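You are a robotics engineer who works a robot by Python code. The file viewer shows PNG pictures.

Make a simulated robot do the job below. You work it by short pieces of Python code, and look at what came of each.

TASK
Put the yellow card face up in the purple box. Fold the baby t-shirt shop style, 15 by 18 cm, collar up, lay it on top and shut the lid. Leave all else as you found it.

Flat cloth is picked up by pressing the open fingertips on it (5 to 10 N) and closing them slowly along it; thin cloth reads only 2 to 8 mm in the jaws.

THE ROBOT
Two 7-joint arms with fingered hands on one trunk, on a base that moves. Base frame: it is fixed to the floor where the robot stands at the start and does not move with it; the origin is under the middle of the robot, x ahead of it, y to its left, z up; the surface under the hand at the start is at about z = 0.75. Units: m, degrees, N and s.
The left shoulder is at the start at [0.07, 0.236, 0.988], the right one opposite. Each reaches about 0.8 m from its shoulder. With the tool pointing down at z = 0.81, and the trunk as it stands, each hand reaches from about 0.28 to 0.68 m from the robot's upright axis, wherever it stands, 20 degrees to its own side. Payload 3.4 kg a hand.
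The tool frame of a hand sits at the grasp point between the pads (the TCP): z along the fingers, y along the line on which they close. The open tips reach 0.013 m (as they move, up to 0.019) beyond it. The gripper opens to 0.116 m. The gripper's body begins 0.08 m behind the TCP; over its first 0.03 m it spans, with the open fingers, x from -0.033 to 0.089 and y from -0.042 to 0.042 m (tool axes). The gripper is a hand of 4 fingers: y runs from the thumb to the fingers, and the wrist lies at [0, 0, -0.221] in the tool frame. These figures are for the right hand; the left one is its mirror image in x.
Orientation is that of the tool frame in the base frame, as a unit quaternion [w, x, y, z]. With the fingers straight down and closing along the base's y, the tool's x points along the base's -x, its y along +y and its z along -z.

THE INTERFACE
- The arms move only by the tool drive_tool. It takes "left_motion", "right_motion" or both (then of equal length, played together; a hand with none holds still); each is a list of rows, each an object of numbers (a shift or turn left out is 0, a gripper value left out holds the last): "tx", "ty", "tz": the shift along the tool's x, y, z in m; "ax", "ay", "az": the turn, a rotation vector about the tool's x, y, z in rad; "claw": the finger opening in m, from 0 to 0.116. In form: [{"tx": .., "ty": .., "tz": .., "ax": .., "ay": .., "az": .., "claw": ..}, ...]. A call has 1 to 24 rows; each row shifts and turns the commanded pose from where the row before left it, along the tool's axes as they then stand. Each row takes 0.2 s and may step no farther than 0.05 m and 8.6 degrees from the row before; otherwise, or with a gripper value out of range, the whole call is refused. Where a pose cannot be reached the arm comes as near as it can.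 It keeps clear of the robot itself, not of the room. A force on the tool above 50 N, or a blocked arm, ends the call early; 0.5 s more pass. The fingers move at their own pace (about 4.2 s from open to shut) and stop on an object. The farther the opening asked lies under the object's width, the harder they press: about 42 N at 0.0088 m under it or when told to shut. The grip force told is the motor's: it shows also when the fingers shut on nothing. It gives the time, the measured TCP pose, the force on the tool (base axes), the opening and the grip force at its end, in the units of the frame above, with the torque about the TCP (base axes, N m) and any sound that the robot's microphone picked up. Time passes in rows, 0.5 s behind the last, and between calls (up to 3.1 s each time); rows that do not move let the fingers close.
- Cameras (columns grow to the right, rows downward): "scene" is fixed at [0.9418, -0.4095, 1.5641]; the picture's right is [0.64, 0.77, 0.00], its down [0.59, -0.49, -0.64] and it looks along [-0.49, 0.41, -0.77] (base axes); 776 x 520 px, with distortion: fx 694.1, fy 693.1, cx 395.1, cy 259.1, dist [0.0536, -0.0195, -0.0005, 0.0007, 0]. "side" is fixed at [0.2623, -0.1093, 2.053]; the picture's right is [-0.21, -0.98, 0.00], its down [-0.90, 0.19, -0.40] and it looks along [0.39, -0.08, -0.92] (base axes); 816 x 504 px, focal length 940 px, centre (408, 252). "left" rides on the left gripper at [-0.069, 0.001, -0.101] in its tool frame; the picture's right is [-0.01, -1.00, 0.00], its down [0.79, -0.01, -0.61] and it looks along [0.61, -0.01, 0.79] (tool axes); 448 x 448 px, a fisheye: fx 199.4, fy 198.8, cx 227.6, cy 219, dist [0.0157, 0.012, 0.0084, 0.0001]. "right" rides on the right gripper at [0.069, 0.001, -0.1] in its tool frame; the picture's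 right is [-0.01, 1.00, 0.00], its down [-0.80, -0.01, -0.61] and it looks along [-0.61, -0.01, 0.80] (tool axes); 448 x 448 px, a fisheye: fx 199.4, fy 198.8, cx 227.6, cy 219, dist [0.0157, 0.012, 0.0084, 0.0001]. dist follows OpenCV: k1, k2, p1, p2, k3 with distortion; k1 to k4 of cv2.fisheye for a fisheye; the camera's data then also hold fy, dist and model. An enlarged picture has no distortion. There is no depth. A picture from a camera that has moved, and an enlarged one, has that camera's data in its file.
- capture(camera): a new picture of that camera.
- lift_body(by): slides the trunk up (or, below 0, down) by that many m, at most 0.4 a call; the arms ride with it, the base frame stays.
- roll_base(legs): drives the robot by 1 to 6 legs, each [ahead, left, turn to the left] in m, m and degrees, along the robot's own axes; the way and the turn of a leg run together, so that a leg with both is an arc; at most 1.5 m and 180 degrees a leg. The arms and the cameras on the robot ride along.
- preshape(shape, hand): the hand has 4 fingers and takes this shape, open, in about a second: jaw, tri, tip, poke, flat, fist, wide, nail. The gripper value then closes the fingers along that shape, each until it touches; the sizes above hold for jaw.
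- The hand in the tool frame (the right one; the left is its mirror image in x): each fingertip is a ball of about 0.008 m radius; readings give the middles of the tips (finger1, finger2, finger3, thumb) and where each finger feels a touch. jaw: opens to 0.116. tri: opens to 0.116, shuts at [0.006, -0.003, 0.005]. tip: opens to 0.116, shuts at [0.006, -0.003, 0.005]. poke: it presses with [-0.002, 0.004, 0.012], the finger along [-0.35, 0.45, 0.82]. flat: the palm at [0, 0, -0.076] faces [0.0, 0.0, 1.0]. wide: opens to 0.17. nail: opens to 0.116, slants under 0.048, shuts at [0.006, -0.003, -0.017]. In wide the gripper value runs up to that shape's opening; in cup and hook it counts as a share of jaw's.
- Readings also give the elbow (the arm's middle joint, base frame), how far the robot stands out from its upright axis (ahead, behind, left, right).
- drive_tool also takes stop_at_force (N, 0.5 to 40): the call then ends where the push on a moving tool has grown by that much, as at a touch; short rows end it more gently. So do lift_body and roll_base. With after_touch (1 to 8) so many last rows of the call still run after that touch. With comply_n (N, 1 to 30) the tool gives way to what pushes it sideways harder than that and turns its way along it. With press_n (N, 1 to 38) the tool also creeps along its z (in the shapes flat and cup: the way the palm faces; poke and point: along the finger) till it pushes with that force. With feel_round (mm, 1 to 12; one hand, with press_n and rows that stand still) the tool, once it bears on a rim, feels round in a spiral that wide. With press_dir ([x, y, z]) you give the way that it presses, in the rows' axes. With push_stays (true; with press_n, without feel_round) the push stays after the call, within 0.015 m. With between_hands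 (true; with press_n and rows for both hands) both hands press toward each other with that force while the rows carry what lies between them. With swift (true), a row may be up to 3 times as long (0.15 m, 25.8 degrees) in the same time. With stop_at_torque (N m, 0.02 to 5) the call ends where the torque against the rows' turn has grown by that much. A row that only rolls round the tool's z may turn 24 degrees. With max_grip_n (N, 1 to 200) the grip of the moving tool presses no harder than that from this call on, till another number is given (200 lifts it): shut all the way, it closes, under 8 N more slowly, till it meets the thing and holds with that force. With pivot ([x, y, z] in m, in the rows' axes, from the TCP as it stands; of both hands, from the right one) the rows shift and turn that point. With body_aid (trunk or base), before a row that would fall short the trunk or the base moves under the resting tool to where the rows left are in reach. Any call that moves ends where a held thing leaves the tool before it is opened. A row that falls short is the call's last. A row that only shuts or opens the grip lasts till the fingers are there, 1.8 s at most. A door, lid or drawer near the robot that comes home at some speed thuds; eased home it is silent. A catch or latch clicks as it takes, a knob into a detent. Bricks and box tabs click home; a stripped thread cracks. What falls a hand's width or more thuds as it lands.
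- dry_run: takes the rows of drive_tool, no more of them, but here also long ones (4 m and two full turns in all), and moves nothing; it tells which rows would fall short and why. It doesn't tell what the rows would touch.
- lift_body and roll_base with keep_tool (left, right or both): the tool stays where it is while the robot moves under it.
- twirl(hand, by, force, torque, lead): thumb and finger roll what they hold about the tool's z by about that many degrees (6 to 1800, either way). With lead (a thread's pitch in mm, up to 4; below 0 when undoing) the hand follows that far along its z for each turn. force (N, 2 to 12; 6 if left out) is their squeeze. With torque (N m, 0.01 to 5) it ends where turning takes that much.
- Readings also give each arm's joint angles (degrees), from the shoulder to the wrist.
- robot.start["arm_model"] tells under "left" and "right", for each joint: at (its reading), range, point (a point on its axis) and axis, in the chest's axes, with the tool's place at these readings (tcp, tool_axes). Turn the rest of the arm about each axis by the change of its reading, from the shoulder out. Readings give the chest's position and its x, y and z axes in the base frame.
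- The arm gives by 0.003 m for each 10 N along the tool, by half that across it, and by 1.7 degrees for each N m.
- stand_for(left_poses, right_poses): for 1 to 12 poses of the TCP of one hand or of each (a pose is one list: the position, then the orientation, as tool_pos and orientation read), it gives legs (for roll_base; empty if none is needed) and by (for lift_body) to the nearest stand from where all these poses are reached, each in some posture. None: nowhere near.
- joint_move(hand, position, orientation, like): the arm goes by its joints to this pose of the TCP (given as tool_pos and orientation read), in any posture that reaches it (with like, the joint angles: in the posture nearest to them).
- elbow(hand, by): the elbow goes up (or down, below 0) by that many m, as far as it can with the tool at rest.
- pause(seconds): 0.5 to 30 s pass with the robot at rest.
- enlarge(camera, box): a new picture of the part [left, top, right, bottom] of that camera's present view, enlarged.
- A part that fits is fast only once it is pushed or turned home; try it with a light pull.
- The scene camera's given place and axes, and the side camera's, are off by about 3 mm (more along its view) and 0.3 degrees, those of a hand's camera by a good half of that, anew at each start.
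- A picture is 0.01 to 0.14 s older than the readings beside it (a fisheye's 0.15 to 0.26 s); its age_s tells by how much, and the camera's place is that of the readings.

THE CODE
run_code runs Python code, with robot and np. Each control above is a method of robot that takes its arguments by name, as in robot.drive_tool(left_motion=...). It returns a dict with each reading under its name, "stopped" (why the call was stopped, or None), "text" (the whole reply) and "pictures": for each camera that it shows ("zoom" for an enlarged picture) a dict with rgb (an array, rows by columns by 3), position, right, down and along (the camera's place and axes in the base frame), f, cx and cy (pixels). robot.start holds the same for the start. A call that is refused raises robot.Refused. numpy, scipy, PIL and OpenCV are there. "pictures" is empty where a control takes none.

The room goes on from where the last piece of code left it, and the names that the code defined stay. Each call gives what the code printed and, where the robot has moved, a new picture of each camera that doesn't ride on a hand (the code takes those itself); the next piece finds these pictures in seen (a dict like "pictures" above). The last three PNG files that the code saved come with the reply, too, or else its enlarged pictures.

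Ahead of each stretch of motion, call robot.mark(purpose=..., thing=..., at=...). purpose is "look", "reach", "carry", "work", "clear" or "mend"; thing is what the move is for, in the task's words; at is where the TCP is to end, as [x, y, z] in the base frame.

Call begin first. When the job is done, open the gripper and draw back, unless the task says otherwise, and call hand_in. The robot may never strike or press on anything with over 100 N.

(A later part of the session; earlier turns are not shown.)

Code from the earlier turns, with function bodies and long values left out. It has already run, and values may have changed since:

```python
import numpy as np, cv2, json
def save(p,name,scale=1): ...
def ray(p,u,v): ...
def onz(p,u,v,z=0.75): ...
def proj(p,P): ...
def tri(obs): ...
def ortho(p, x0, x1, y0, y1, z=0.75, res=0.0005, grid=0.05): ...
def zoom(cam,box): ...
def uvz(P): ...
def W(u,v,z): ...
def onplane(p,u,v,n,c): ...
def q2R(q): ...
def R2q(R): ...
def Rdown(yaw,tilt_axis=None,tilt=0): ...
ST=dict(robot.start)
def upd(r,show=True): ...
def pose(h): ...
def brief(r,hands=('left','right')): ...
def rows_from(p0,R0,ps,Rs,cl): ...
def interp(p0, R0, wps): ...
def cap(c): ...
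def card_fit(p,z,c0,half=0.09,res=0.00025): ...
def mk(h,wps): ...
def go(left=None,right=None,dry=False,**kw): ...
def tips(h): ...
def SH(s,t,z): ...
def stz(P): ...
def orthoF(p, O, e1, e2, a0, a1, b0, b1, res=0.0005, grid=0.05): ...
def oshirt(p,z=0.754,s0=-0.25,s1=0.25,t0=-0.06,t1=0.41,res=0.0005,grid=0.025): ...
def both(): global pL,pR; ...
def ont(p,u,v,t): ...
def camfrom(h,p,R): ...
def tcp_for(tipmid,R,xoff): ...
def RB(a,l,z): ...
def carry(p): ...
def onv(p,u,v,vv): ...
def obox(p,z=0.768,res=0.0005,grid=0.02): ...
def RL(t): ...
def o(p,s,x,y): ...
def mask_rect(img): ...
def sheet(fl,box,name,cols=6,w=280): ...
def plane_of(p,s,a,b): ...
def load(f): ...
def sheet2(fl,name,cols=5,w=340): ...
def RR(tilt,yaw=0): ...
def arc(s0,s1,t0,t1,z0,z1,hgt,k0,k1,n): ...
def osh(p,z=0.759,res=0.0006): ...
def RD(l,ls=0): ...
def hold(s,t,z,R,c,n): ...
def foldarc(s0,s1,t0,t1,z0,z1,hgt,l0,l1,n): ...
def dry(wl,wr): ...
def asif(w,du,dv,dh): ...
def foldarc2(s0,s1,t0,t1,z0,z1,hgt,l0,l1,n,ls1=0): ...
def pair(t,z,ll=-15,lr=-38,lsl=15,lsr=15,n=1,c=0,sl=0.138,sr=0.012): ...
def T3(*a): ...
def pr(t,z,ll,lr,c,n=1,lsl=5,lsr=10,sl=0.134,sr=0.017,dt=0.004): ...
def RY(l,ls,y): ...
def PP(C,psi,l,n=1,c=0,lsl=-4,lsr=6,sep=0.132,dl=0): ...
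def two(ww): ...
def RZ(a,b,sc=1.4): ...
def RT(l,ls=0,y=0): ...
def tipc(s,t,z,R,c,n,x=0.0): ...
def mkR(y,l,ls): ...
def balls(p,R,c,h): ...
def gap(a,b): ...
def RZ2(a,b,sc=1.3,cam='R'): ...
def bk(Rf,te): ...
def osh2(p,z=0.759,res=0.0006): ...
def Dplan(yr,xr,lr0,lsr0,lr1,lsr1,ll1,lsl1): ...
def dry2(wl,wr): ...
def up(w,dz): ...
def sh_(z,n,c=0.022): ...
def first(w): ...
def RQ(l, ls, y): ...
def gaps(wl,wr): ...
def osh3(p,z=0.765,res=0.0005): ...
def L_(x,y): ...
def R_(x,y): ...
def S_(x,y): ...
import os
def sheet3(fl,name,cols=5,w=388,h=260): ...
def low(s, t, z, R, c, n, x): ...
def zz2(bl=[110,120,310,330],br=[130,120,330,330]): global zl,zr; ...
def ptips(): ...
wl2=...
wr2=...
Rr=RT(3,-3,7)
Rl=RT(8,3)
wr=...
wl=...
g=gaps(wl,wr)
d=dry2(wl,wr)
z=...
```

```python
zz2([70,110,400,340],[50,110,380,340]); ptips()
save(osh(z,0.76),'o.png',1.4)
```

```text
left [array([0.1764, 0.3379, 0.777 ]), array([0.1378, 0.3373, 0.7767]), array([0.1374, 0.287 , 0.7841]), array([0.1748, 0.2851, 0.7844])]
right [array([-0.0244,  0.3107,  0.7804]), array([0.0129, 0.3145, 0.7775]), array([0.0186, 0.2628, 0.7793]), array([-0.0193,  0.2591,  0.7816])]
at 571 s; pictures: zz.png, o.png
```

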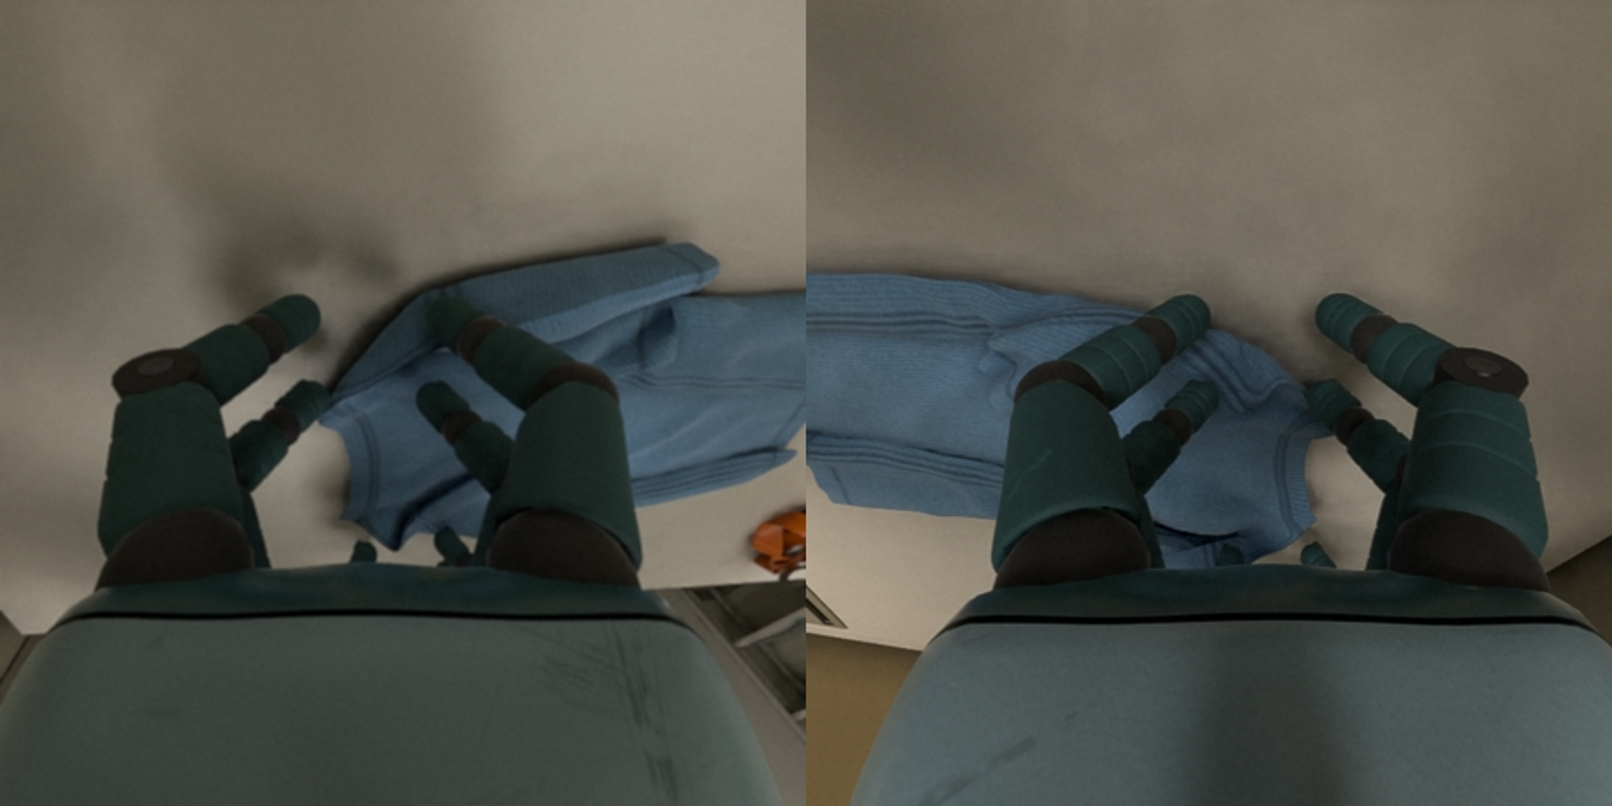

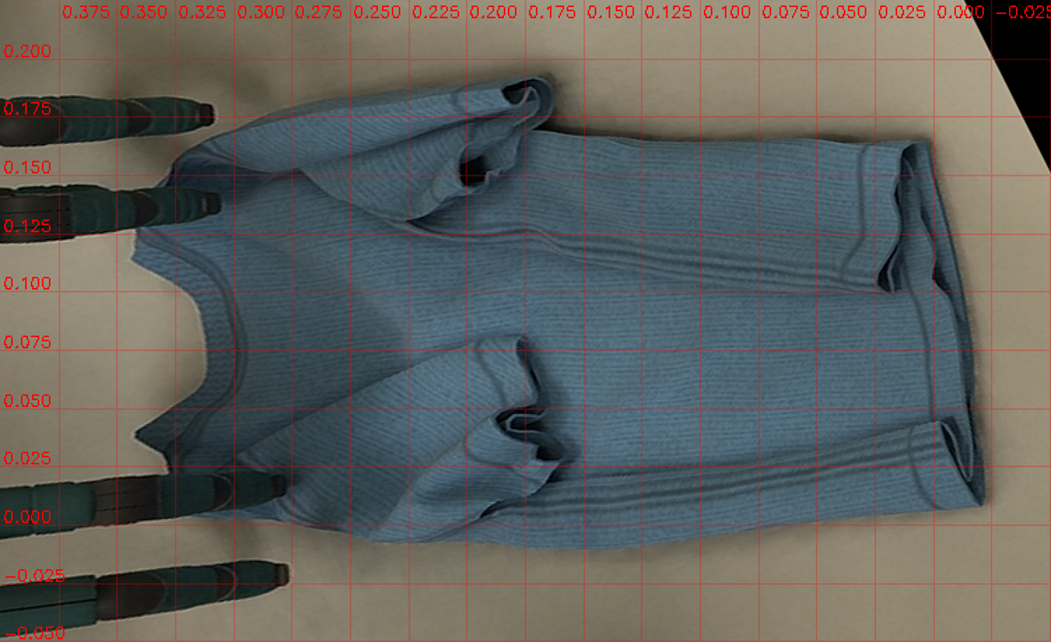

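```python
RrN=RY(-3,-38,10); RlN=RY(6,-38,4)
wr=[tipc(-0.003,0.285,0.83,RT(0,-3,12),0.036,2,0),tipc(0.01,0.16,0.86,RT(-3,-15,55),0.036,6,0),low(0.075,0.030,0.80,RrN,0.03,7,0)]
wl=[tipc(0.158,0.308,0.83,RT(6,3,5),0.036,2,0),tipc(0.14,0.27,0.87,RT(6,-12,50),0.036,6,0),low(0.06,0.14,0.80,RlN,0.03,7,0)]
print(gaps(wl,wr)); print(dry2(wl,wr))
wr_=wr+[low(0.03,0.030,0.764,RrN,0.03,2,0)]; wl_=wl+[low(0.015,0.135,0.764,RlN,0.03,2,0)]
print(gap(wl_[-1],wr_[-1]))
for h,w in (('l',wl_[-1]),('r',wr_[-1])):
    print([stz(w[0]+w[1]@np.array([x,y,0.005])) for x in(0.019,-0.019) for y in (-0.023,0.023)])
for du,dv,dh,dz in [(0,0,0,0.0),(0,0,0,0.08),(0.0,-0.08,-8,0),(0.03,-0.06,-5,0)]:
    print(du,dv,dh,dz,dry2(up(asif(wl_,du,dv,dh),dz),up(asif(wr_,du,dv,dh),dz)))
```

```text
[0.031, 0.03, 0.031, 0.033, 0.036, 0.04, 0.047, 0.055, 0.041, 0.029, 0.018, 0.009, 0.004, 0.003, 0.002]
15 15 every row is in reach
-0.003
[array([0.0175, 0.1162, 0.7656]), array([-0.0186,  0.1137,  0.7939]), array([0.0125, 0.1538, 0.7624]), array([-0.0237,  0.1512,  0.7908])]
[array([0.0327, 0.0112, 0.7632]), array([-0.003 ,  0.0049,  0.7915]), array([0.0273, 0.0488, 0.7648]), array([-0.0084,  0.0425,  0.7931])]
17 17 0 0 0 0.0 every row is in reach
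17 17 0 0 0 0.08 every row is in reach
17 17 0.0 -0.08 -8 0 right hand would fall short: row 1, 2, 3, 4, 5, 6, 7, 8, 9, 10, 11, 12, 13, 14, 15, 16, 17 (row 1: joint 2 at its end (1 is at the shoulder); short by 0.069 m and 6.0 degrees; the last pose is in reach with the trunk moved by -0.15 m; with body_aid the robot looks for a place from which the rows are in reach)
17 17 0.03 -0.06 -5 0 right hand would fall short: row 1, 2, 3, 4, 5, 15 (row 1: the arm would meet the robot's body; short by 0.056 m and 5.0 degrees; another posture of the arm reaches the last pose; with body_aid the robot looks for a place from which the rows are in reach)
at 571 s; pictures: scene, side
```

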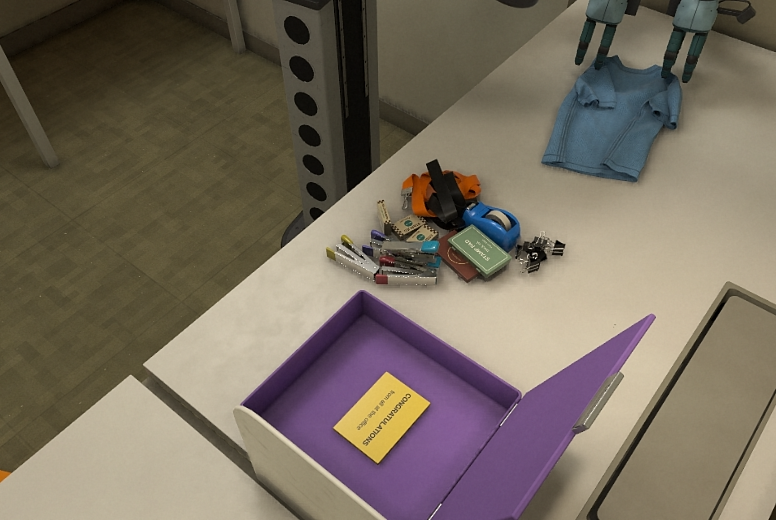

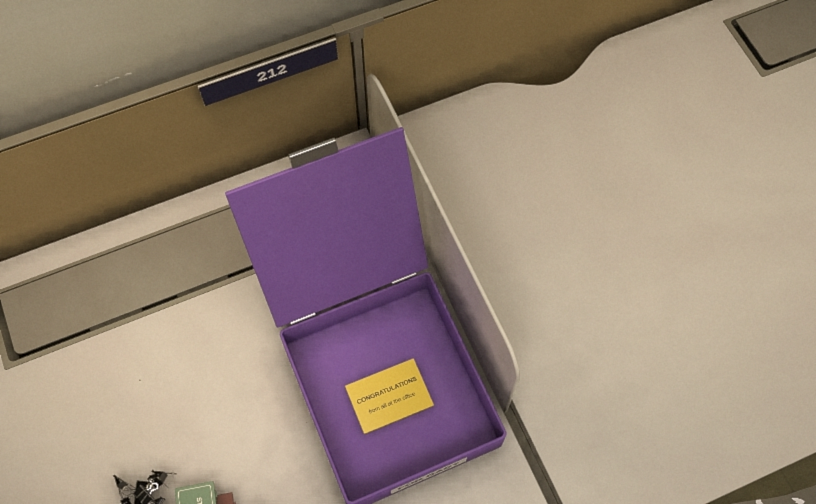

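```python
RrN=RY(-4,-38,8); RlN=RY(4,-38,4)
wr=[tipc(-0.003,0.285,0.83,RT(0,-3,12),0.036,2,0),tipc(0.01,0.14,0.86,RT(-3,-15,55),0.036,6,0),low(0.078,0.005,0.792,RrN,0.03,7,0)]
wl=[tipc(0.158,0.308,0.83,RT(6,3,5),0.036,2,0),tipc(0.14,0.26,0.87,RT(5,-12,50),0.036,6,0),low(0.06,0.132,0.80,RlN,0.03,7,0)]
g=gaps(wl,wr); d=dry2(wl,wr); print(g,d)
if min(g)>0.015 and 'every row' in d:
    robot.mark(purpose='mend',thing='baby t-shirt: widen the near side flap',at=list(map(float,wr[-1][0])))
    r=go(left=wl,right=wr)
    z=zoom('scene',[500,20,740,200]); save(z['rgb'],'z.png',1.0)
```

```text
15 15 [0.031, 0.03, 0.032, 0.035, 0.038, 0.044, 0.051, 0.061, 0.048, 0.037, 0.027, 0.021, 0.018, 0.019, 0.02] every row is in reach
t 575.2 stopped None | clock: 575.2
  left p [0.3942, 0.5025, 0.8179] uvz [0.4865 0.4138 0.8179] F [-1.7, -0.1, -1.2] w 0.0295 g 0.1 q [71.7, 5.1, -86.4, 48.6, -73.5, 100.7, 51.7] elb [0.3486 0.6097 1.057 ]
  right p [0.462, 0.3919, 0.8099] uvz [0.5309 0.2919 0.8099] F [-0.4, 1.2, 1.4] w 0.0288 g 0.0 q [73.1, 8.8, -89.4, 42.9, -80.3, 109.1, 27.5] elb [0.4327 0.1355 1.062 ]
   left joints allow a turn about the tool's z of: [220.0, -120.0]
   right joints allow a turn about the tool's z of: [140.0, -190.0]
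at 575 s; pictures: scene, side, z.png
```

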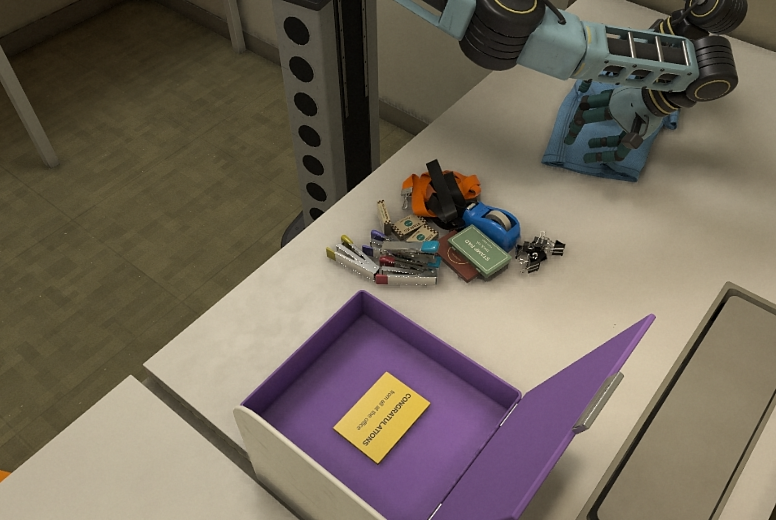

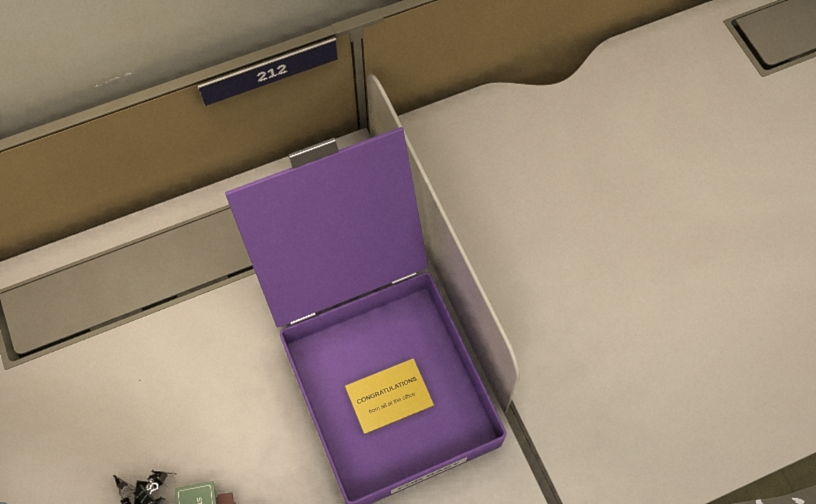

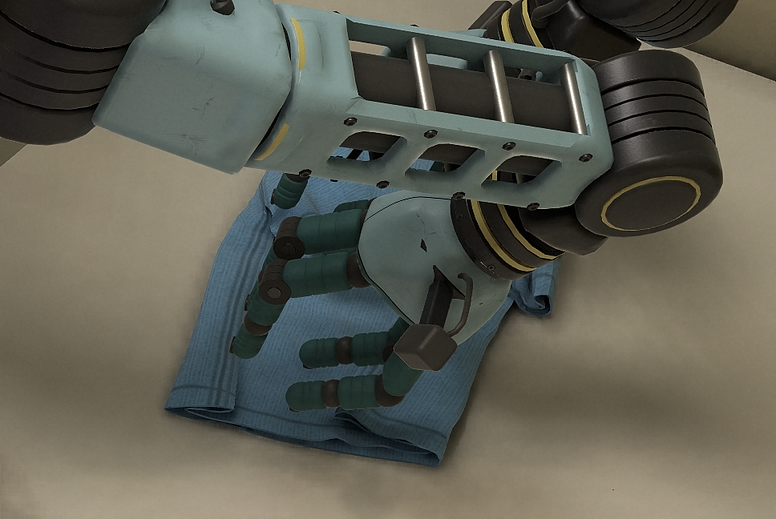

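```python
zz2([110,80,340,330],[110,80,340,330]); ptips()
```

```text
left [array([0.022 , 0.1493, 0.8269]), array([0.0263, 0.1116, 0.8293]), array([0.0616, 0.1132, 0.8002]), array([0.0587, 0.1516, 0.7991])]
right [array([ 0.0444, -0.0173,  0.8194]), array([0.0387, 0.0197, 0.8214]), array([0.076 , 0.0253, 0.7929]), array([ 0.0801, -0.0116,  0.7909])]
at 575 s; pictures: zz.png
```

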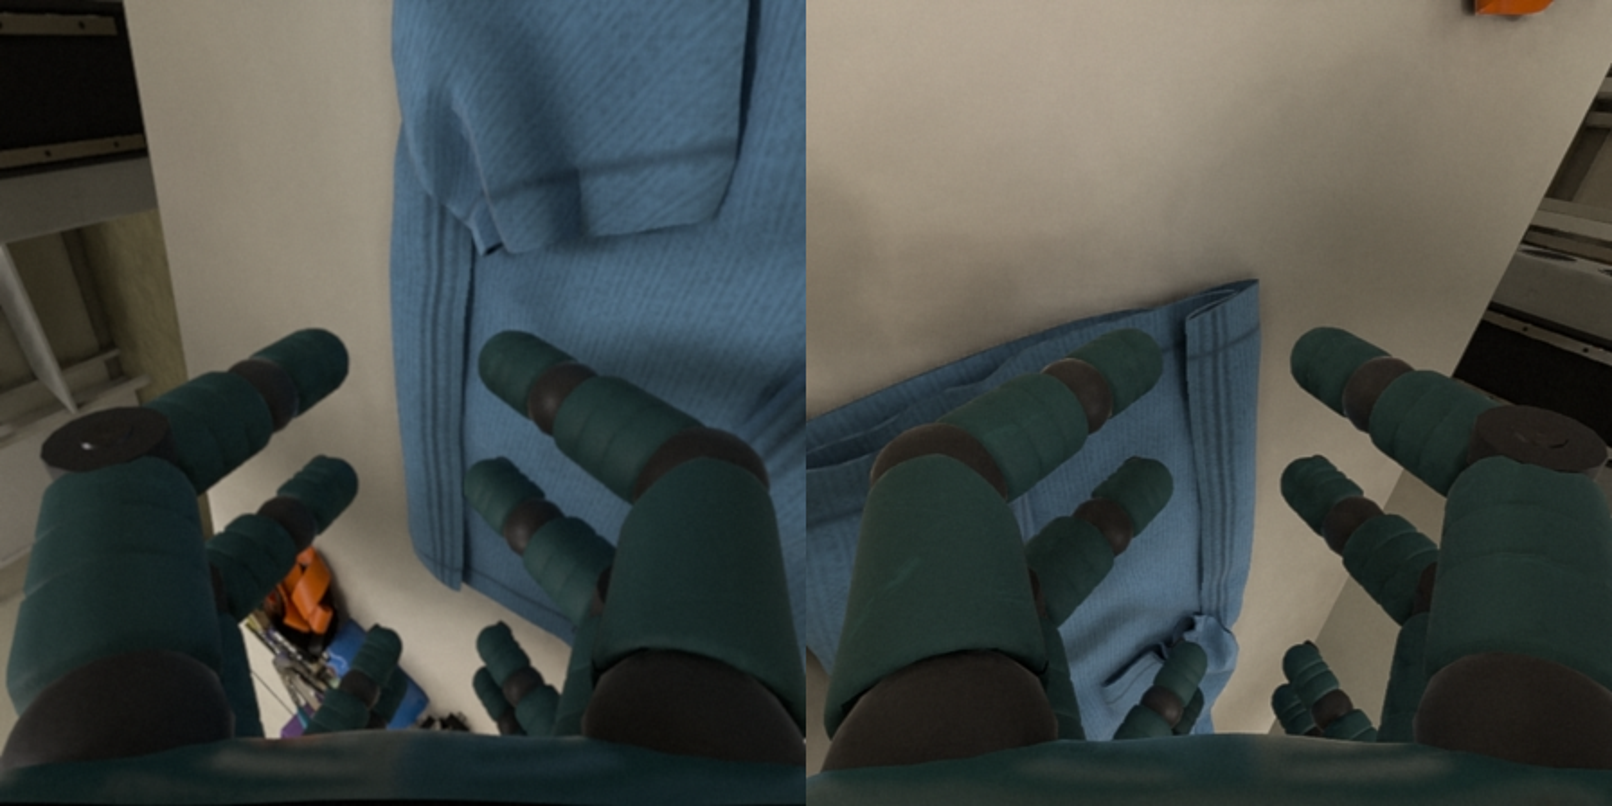

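```python
X,e=tri([R_(1186,318),L_(459,590),(z,235,409)]); print('corner',stz(X),e)
X,e=tri([R_(1259,280),(z,165,409)]); print('hem corner',stz(X),e)
zprev=load(sorted([f for f in os.listdir('pics') if f.endswith('zoom.png')],key=lambda f:int(f.split('_')[0]))[-4])
print(zprev['position'])
for zz in (0.756,0.760,0.764,0.768):
    print(zz,'L',[np.round(stz(onz(*L_(x,y),zz))[:2],4) for x,y in ((474,270),(466,340),(463,450),(462,540))])
    print('      R',[np.round(stz(onz(*R_(x,y),zz))[:2],4) for x,y in ((1187,370),(1195,460),(1199,540),(1201,600))])
    print('      S',[np.round(stz(onz(z,x,y,zz))[:2],4) for x,y in ((238,375),(243,345),(262,283),(271,250))])
    print('      fold L',[np.round(stz(onz(*L_(x,y),zz))[:2],4) for x,y in ((390,270),(395,380),(408,520))])
```

```text
corner [ 0.0444 -0.0073  0.7649] [0.0019, 0.001, 0.0022]
hem corner [ 0.007  -0.0146  0.7569] [0.0018, 0.0018]
[0.2321 0.5982 0.8895]
0.756 L [array([0.0198, 0.1489]), array([0.0208, 0.124 ]), array([0.0275, 0.0748]), array([0.0357, 0.0199])]
      R [array([0.0338, 0.0163]), array([0.0264, 0.0597]), array([0.0195, 0.1115]), array([0.0134, 0.1626])]
      S [array([0.0374, 0.0323]), array([0.0317, 0.0601]), array([0.0243, 0.1226]), array([0.0195, 0.1571])]
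      fold L [array([-0.0152,  0.1383]), array([-0.0106,  0.0922]), array([0.0025, 0.0087])]
0.76 L [array([0.0221, 0.1507]), array([0.0231, 0.1266]), array([0.0295, 0.0788]), array([0.0375, 0.0255])]
      R [array([0.0367, 0.0138]), array([0.0296, 0.056 ]), array([0.0229, 0.1061]), array([0.017 , 0.1557])]
      S [array([0.0381, 0.0276]), array([0.0324, 0.0552]), array([0.0251, 0.1174]), array([0.0203, 0.1517])]
      fold L [array([-0.0119,  0.1404]), array([-0.0074,  0.0956]), array([0.0053, 0.0146])]
0.764 L [array([0.0244, 0.1525]), array([0.0253, 0.1291]), array([0.0316, 0.0828]), array([0.0394, 0.031 ])]
      R [array([0.0397, 0.0114]), array([0.0329, 0.0522]), array([0.0264, 0.1008]), array([0.0206, 0.1488])]
      S [array([0.0388, 0.0229]), array([0.0332, 0.0504]), array([0.0258, 0.1122]), array([0.0211, 0.1464])]
      fold L [array([-0.0086,  0.1425]), array([-0.0043,  0.0991]), array([0.008 , 0.0205])]
0.768 L [array([0.0266, 0.1543]), array([0.0276, 0.1316]), array([0.0336, 0.0867]), array([0.0412, 0.0366])]
      R [array([0.0427, 0.009 ]), array([0.0361, 0.0485]), array([0.0298, 0.0955]), array([0.0242, 0.1419])]
      S [array([0.0395, 0.0182]), array([0.0339, 0.0455]), array([0.0266, 0.107 ]), array([0.0219, 0.1411])]
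      fold L [array([-0.0053,  0.1447]), array([-0.0011,  0.1026]), array([0.0108, 0.0263])]
at 575 s; pictures: none, as the robot has not moved
```

```python
RrN=RY(-3,-40,8); RlN=RY(2,-40,5)
wr=[low(0.056,0.004,0.768,RrN,0.026,2,0),low(0.053,0.004,0.7615,RrN,0.026,2,0),low(0.030,0.001,0.7615,RrN,0.026,5,0)]
wl=[low(0.040,0.133,0.770,RlN,0.026,2,0),low(0.037,0.133,0.7625,RlN,0.026,2,0),low(0.014,0.131,0.7625,RlN,0.026,5,0)]
g=gaps(wl,wr); d=dry2(wl,wr); print(g,d)
if min(g)>0.011 and 'every row' in d:
    r=go(left=wl,right=wr,stop_at_force=6)
    z=zoom('scene',[510,80,680,200]); save(z['rgb'],'z.png',1.0)
```

```text
9 9 [0.018, 0.015, 0.015, 0.015, 0.016, 0.016, 0.016, 0.016, 0.016] every row is in reach
t 578.5 stopped None | clock: 578.5
  left p [0.3543, 0.4843, 0.7794] uvz [0.4437 0.4039 0.7794] F [-1.0, -0.3, -1.2] w 0.0245 g 0.1 q [66.6, 8.8, -88.5, 58.1, -74.5, 96.2, 56.9] elb [0.3355 0.6257 1.033 ]
  right p [0.4208, 0.3701, 0.7789] uvz [0.4861 0.2788 0.7789] F [-2.0, 1.8, 1.6] w 0.0256 g 0.1 q [68.4, 16.4, -90.3, 58.1, -80.0, 105.5, 34.9] elb [0.4273 0.0988 1.042 ]
   left joints allow a turn about the tool's z of: [220.0, -120.0]
   right joints allow a turn about the tool's z of: [140.0, -200.0]
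at 578 s; pictures: scene, side, z.png
```

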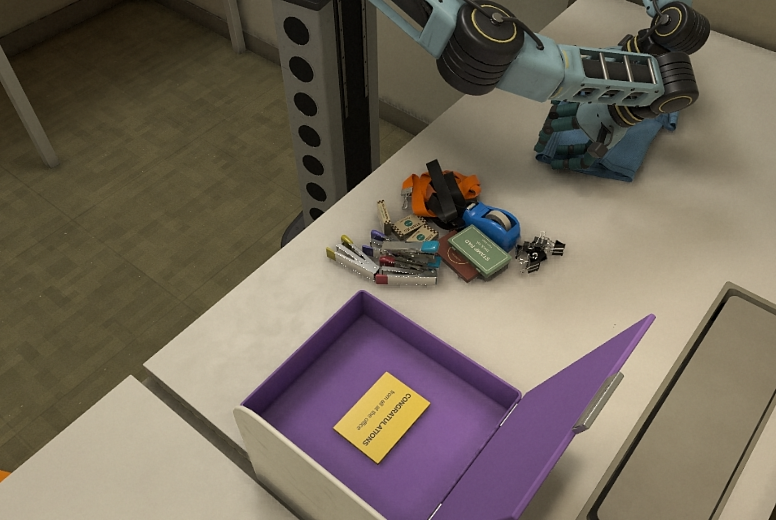

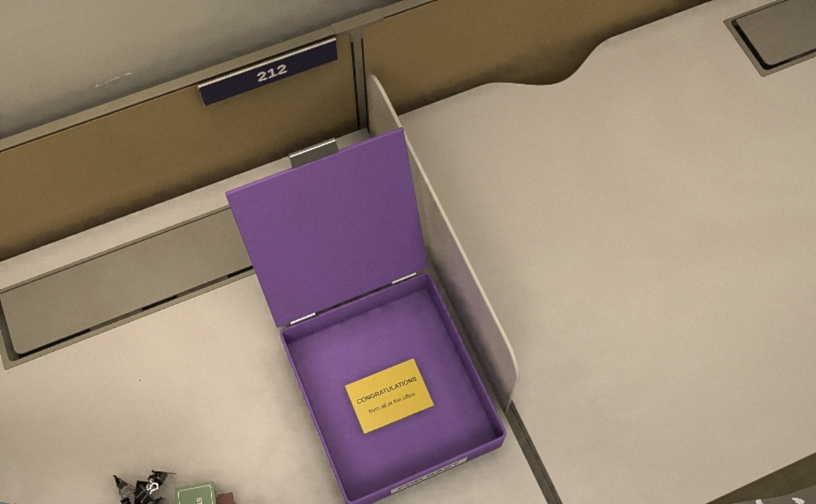

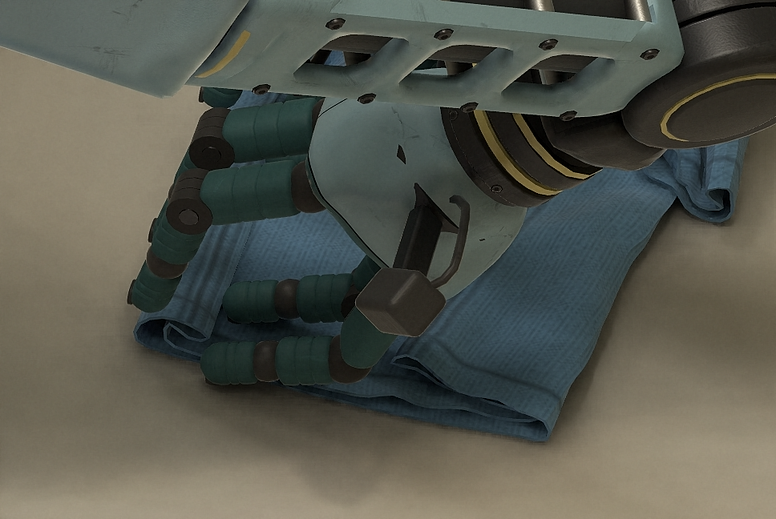

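```python
zz2([140,120,310,300],[140,120,310,300]); ptips()
```

```text
left [array([-0.0201,  0.1484,  0.7886]), array([-0.0152,  0.1107,  0.7887]), array([0.0153, 0.1138, 0.7628]), array([0.0127, 0.1518, 0.7614])]
right [array([ 0.0009, -0.021 ,  0.7886]), array([-0.0045,  0.0158,  0.7885]), array([0.0279, 0.0213, 0.7614]), array([ 0.0305, -0.0164,  0.7603])]
at 578 s; pictures: zz.png
```

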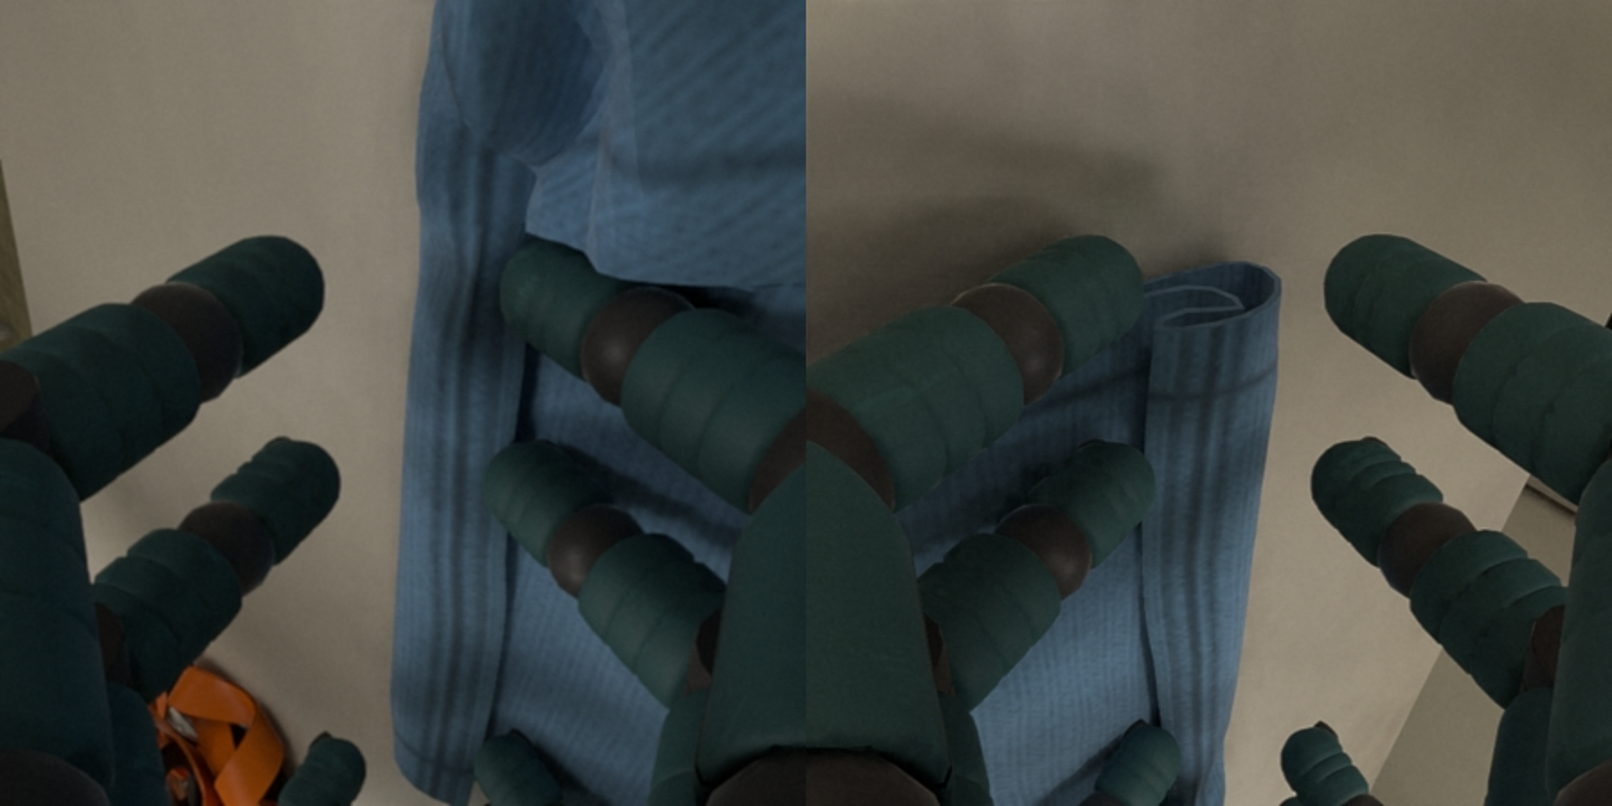

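```python
for zz in (0.760,0.765):
    print(zz,'E',[np.round(stz(onz(*R_(x,y),zz))[:2],4) for x,y in ((1157,322),(1147,400),(1142,540),(1150,680))],'F',[np.round(stz(onz(*R_(x,y),zz))[:2],4) for x,y in ((1281,280),(1275,400),(1255,550),(1232,720))])
    print('   L E',[np.round(stz(onz(*L_(x,y),zz))[:2],4) for x,y in ((520,400),(505,620))],'F',[np.round(stz(onz(*L_(x,y),zz))[:2],4) for x,y in ((432,50),(418,200),(405,420),(392,700))])
X,e=tri([R_(1157,322),(z,212,338)]); print(stz(X),e)
pL=cap('left'); save(pL,'l.png',2.2)
```

```text
0.76 E [array([ 0.015 , -0.0055]), array([0.0164, 0.0095]), array([0.0159, 0.0433]), array([0.0113, 0.0913])] F [array([-0.0138, -0.0072]), array([-0.0174,  0.0206]), array([-0.0189,  0.0644]), array([-0.0212,  0.1345])]
   L E [array([0.0089, 0.1264]), array([0.0167, 0.0694])] F [array([-0.0166,  0.176 ]), array([-0.0168,  0.1533]), array([-0.0154,  0.1071]), array([-0.0108,  0.0027])]
0.765 E [array([ 0.0189, -0.0086]), array([0.0202, 0.0056]), array([0.0197, 0.0376]), array([0.0154, 0.083 ])] F [array([-0.0083, -0.0102]), array([-0.0118,  0.0161]), array([-0.0132,  0.0576]), array([-0.0154,  0.1239])]
   L E [array([0.0114, 0.1307]), array([0.0188, 0.0767])] F [array([-0.0127,  0.1777]), array([-0.0129,  0.1562]), array([-0.0116,  0.1124]), array([-0.0073,  0.0135])]
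[ 0.0263 -0.0148  0.773 ] [0.0012, 0.0012]
at 578 s; pictures: l.png
```

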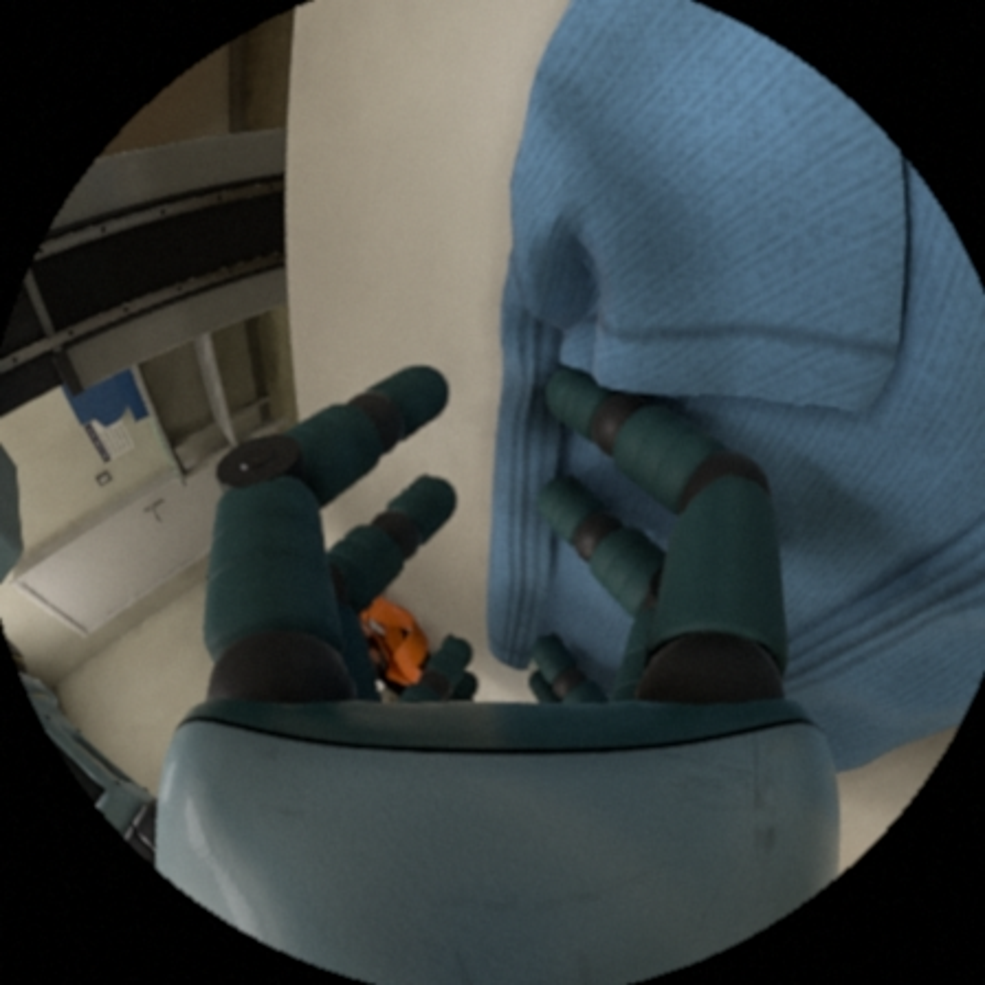

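```python
wr=[low(0.026,0.001,0.7650,RrN,0.026,2,0),low(0.019,0.000,0.7705,RrN,0.026,2,0)]
wl=[low(0.010,0.131,0.7660,RlN,0.026,2,0),low(0.003,0.130,0.7715,RlN,0.026,2,0)]
r=go(left=wl,right=wr)
z=zoom('scene',[510,80,680,200]); save(z['rgb'],'z.png',1.0)
```

```text
t 579.8 stopped None | clock: 579.8
  left p [0.3447, 0.4785, 0.7881] uvz [0.4332 0.4002 0.7881] F [-1.6, -0.4, -1.4] w 0.0245 g 0.0 q [66.8, 11.1, -88.2, 63.8, -74.1, 95.7, 60.3] elb [0.3335 0.6363 1.034 ]
  right p [0.4115, 0.3645, 0.788] uvz [0.4759 0.2751 0.788 ] F [-0.6, 1.7, 1.1] w 0.0256 g 0.1 q [68.6, 19.5, -89.8, 64.4, -79.2, 105.6, 38.2] elb [0.4272 0.0836 1.044 ]
   left joints allow a turn about the tool's z of: [230.0, -130.0]
   right joints allow a turn about the tool's z of: [130.0, -210.0]
at 580 s; pictures: scene, side, z.png
```

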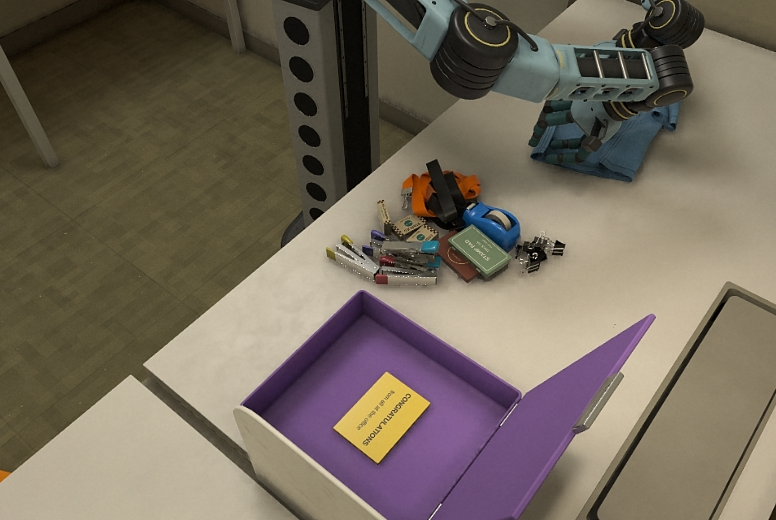

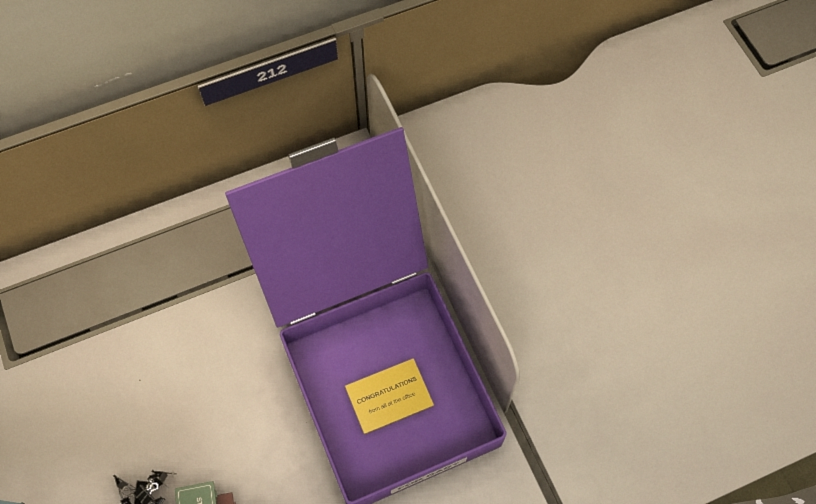

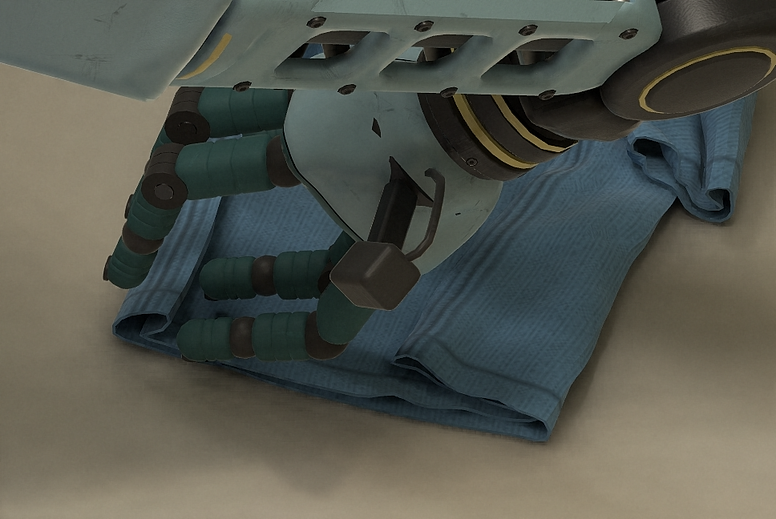

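```python
zz2([140,120,310,300],[140,120,310,300]); ptips()
z=zoom('scene',[515,120,585,180]); save(z['rgb'],'z.png',1.0)
```

```text
left [array([-0.0313,  0.1469,  0.7973]), array([-0.0263,  0.1093,  0.7974]), array([0.0041, 0.1123, 0.7715]), array([0.0015, 0.1502, 0.77  ])]
right [array([-0.0098, -0.0225,  0.7977]), array([-0.0153,  0.0144,  0.7976]), array([0.0172, 0.0199, 0.7705]), array([ 0.0197, -0.0179,  0.7694])]
at 580 s; pictures: zz.png, z.png
```

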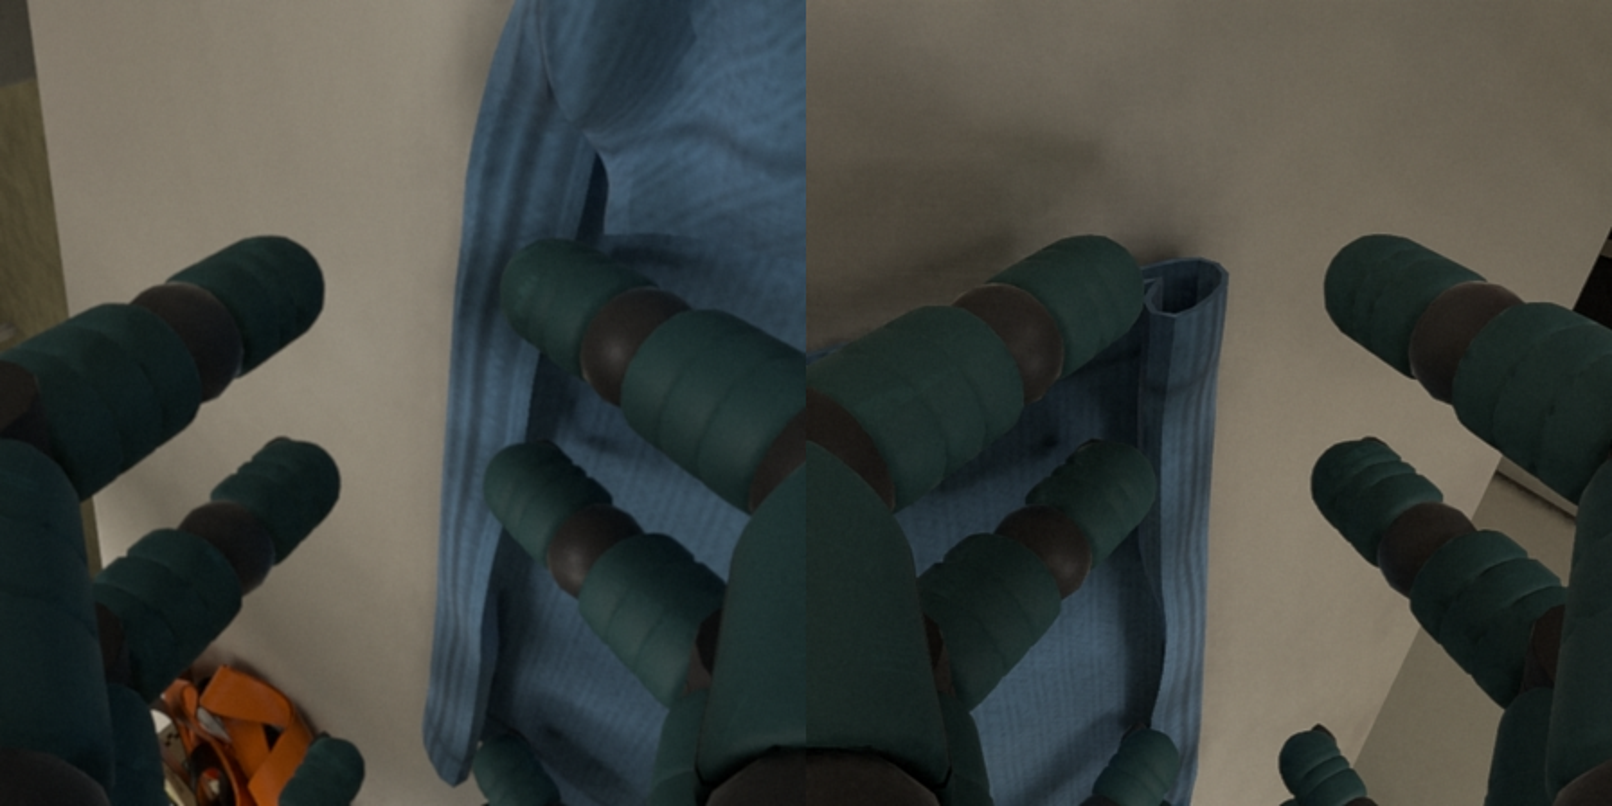

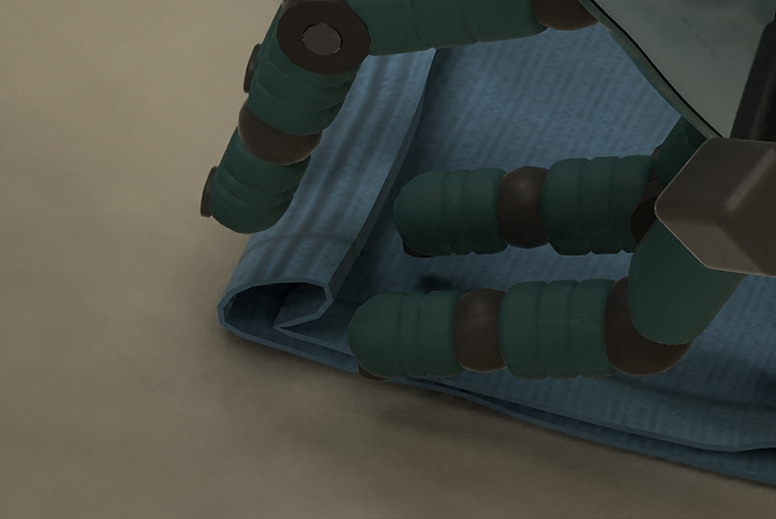

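```python
for a,b in (((1228,272),(220,305)),((1172,316),(328,288)),((1147,303),(329,311)),((1200,260),(222,325))):
    X,e=tri([R_(*a),(z,*b)]); print(stz(X),e)
for zz in (0.76,0.765,0.77,0.775):
    print(zz,'L E',[np.round(stz(onz(*L_(x,y),zz))[:2],4) for x,y in ((594,170),(578,230),(530,420),(490,620))],'F',[np.round(stz(onz(*L_(x,y),zz))[:2],4) for x,y in ((490,60),(460,260),(445,450),(425,720))])
    print('      R E',[np.round(stz(onz(*R_(x,y),zz))[:2],4) for x,y in ((1143,400),(1155,590),(1163,660),(1152,715))],'F',[np.round(stz(onz(*R_(x,y),zz))[:2],4) for x,y in ((1220,400),(1208,600),(1200,720))])
```

```text
[-0.014  -0.0115  0.7628] [0.0024, 0.0024]
[ 0.0066 -0.0116  0.7742] [0.0013, 0.0013]
[ 0.0077 -0.0119  0.7688] [0.0013, 0.0013]
[-0.0127 -0.0114  0.757 ] [0.0017, 0.0017]
0.76 L E [array([-0.003,  0.163]), array([-0.0033,  0.1534]), array([-0.0038,  0.1143]), array([-0.0021,  0.0514])] F [array([-0.0236,  0.1729]), array([-0.0243,  0.1394]), array([-0.0218,  0.0948]), array([-0.0152, -0.0141])]
      R E [array([-0.0004,  0.015 ]), array([-0.0066,  0.071 ]), array([-0.0109,  0.0998]), array([-0.0085,  0.1216])] F [array([-0.021 ,  0.0218]), array([-0.0248,  0.0856]), array([-0.0278,  0.1401])]
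0.765 L E [array([-0.0007,  0.1651]), array([-0.0009,  0.156 ]), array([-0.0015,  0.1188]), array([0.0002, 0.0589])] F [array([-0.0203,  0.1745]), array([-0.021 ,  0.1427]), array([-0.0186,  0.1002]), array([-0.0123, -0.0034])]
      R E [array([0.0034, 0.0111]), array([-0.0025,  0.0644]), array([-0.0066,  0.0918]), array([-0.0043,  0.1125])] F [array([-0.0162,  0.0175]), array([-0.0199,  0.0782]), array([-0.0227,  0.1301])]
0.77 L E [array([0.0017, 0.1672]), array([0.0014, 0.1586]), array([0.0009, 0.1232]), array([0.0025, 0.0664])] F [array([-0.017 ,  0.1762]), array([-0.0176,  0.146 ]), array([-0.0154,  0.1056]), array([-0.0094,  0.0072])]
      R E [array([0.0071, 0.0072]), array([0.0016, 0.0577]), array([-0.0023,  0.0838]), array([-0.0002,  0.1034])] F [array([-0.0115,  0.0133]), array([-0.0149,  0.0709]), array([-0.0176,  0.1201])]
0.775 L E [array([0.004 , 0.1694]), array([0.0038, 0.1612]), array([0.0033, 0.1277]), array([0.0048, 0.0739])] F [array([-0.0137,  0.1779]), array([-0.0143,  0.1492]), array([-0.0121,  0.111 ]), array([-0.0065,  0.0179])]
      R E [array([0.0109, 0.0033]), array([0.0056, 0.0511]), array([0.002 , 0.0757]), array([0.004 , 0.0943])] F [array([-0.0067,  0.009 ]), array([-0.0099,  0.0635]), array([-0.0125,  0.1101])]
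at 580 s; pictures: none, as the robot has not moved
```

```python
wr=[low(0.022,0.000,0.768,RrN,0.026,1,0),low(0.021,0.000,0.7625,RrN,0.026,2,0),low(0.005,-0.001,0.7625,RrN,0.026,4,0)]
wl=[low(0.015,0.130,0.769,RlN,0.026,1,0),low(0.014,0.130,0.762,RlN,0.026,2,0),low(-0.002,0.129,0.762,RlN,0.026,4,0)]
r=go(left=wl,right=wr)
```

```text
t 581.9 stopped None | clock: 581.9
  left p [0.3399, 0.4758, 0.7789] uvz [0.4279 0.3985 0.7789] F [-0.7, 0.1, -1.4] w 0.0245 g 0.0 q [65.8, 11.0, -88.8, 63.9, -74.5, 94.7, 60.2] elb [0.3324 0.6355 1.03  ]
  right p [0.3988, 0.3576, 0.7802] uvz [0.4621 0.2709 0.7802] F [-0.7, 1.3, 1.7] w 0.0256 g 0.0 q [67.4, 21.8, -90.1, 68.8, -79.5, 104.0, 40.1] elb [0.425  0.0727 1.04  ]
   left joints allow a turn about the tool's z of: [230.0, -130.0]
   right joints allow a turn about the tool's z of: [130.0, -210.0]
at 582 s; pictures: scene, side
```

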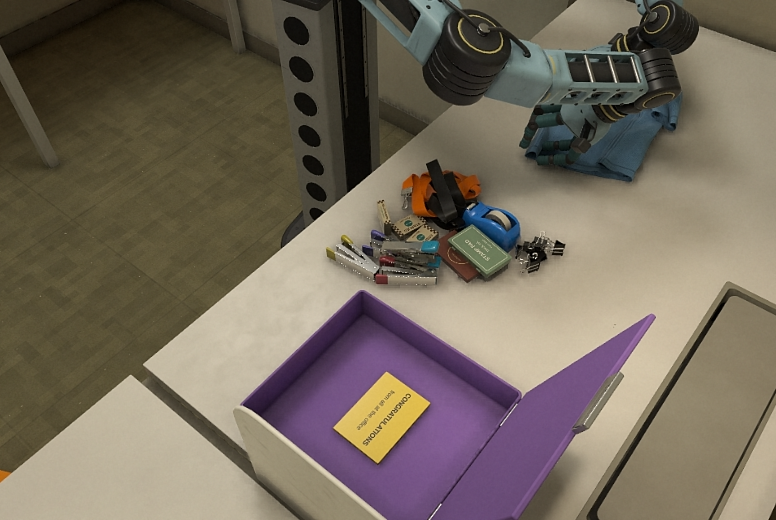

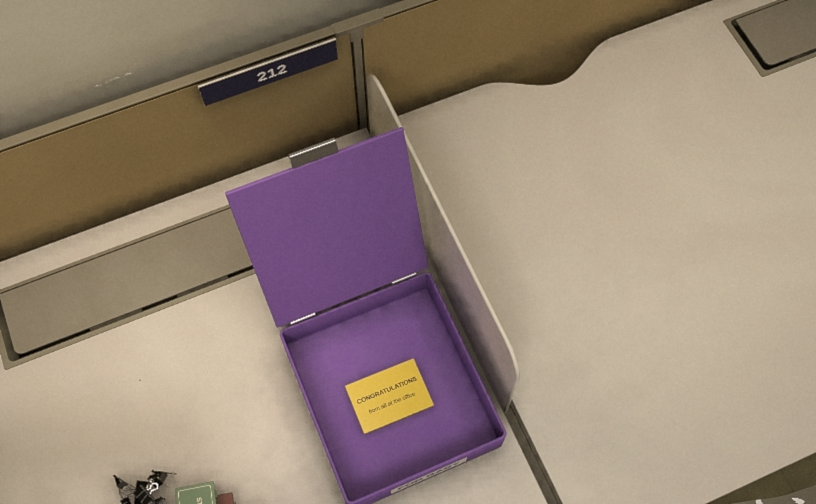

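```python
zz2([140,120,310,300],[140,120,310,300]); ptips()
z=zoom('scene',[515,120,585,180]); save(z['rgb'],'z.png',1.0)
```

```text
left [array([-0.0367,  0.1464,  0.7882]), array([-0.0318,  0.1087,  0.7882]), array([-0.0014,  0.1117,  0.7622]), array([-0.0039,  0.1497,  0.7608])]
right [array([-0.0243, -0.0237,  0.7899]), array([-0.0296,  0.0132,  0.7898]), array([0.0028, 0.0186, 0.7627]), array([ 0.0053, -0.0192,  0.7617])]
at 582 s; pictures: zz.png, z.png
```

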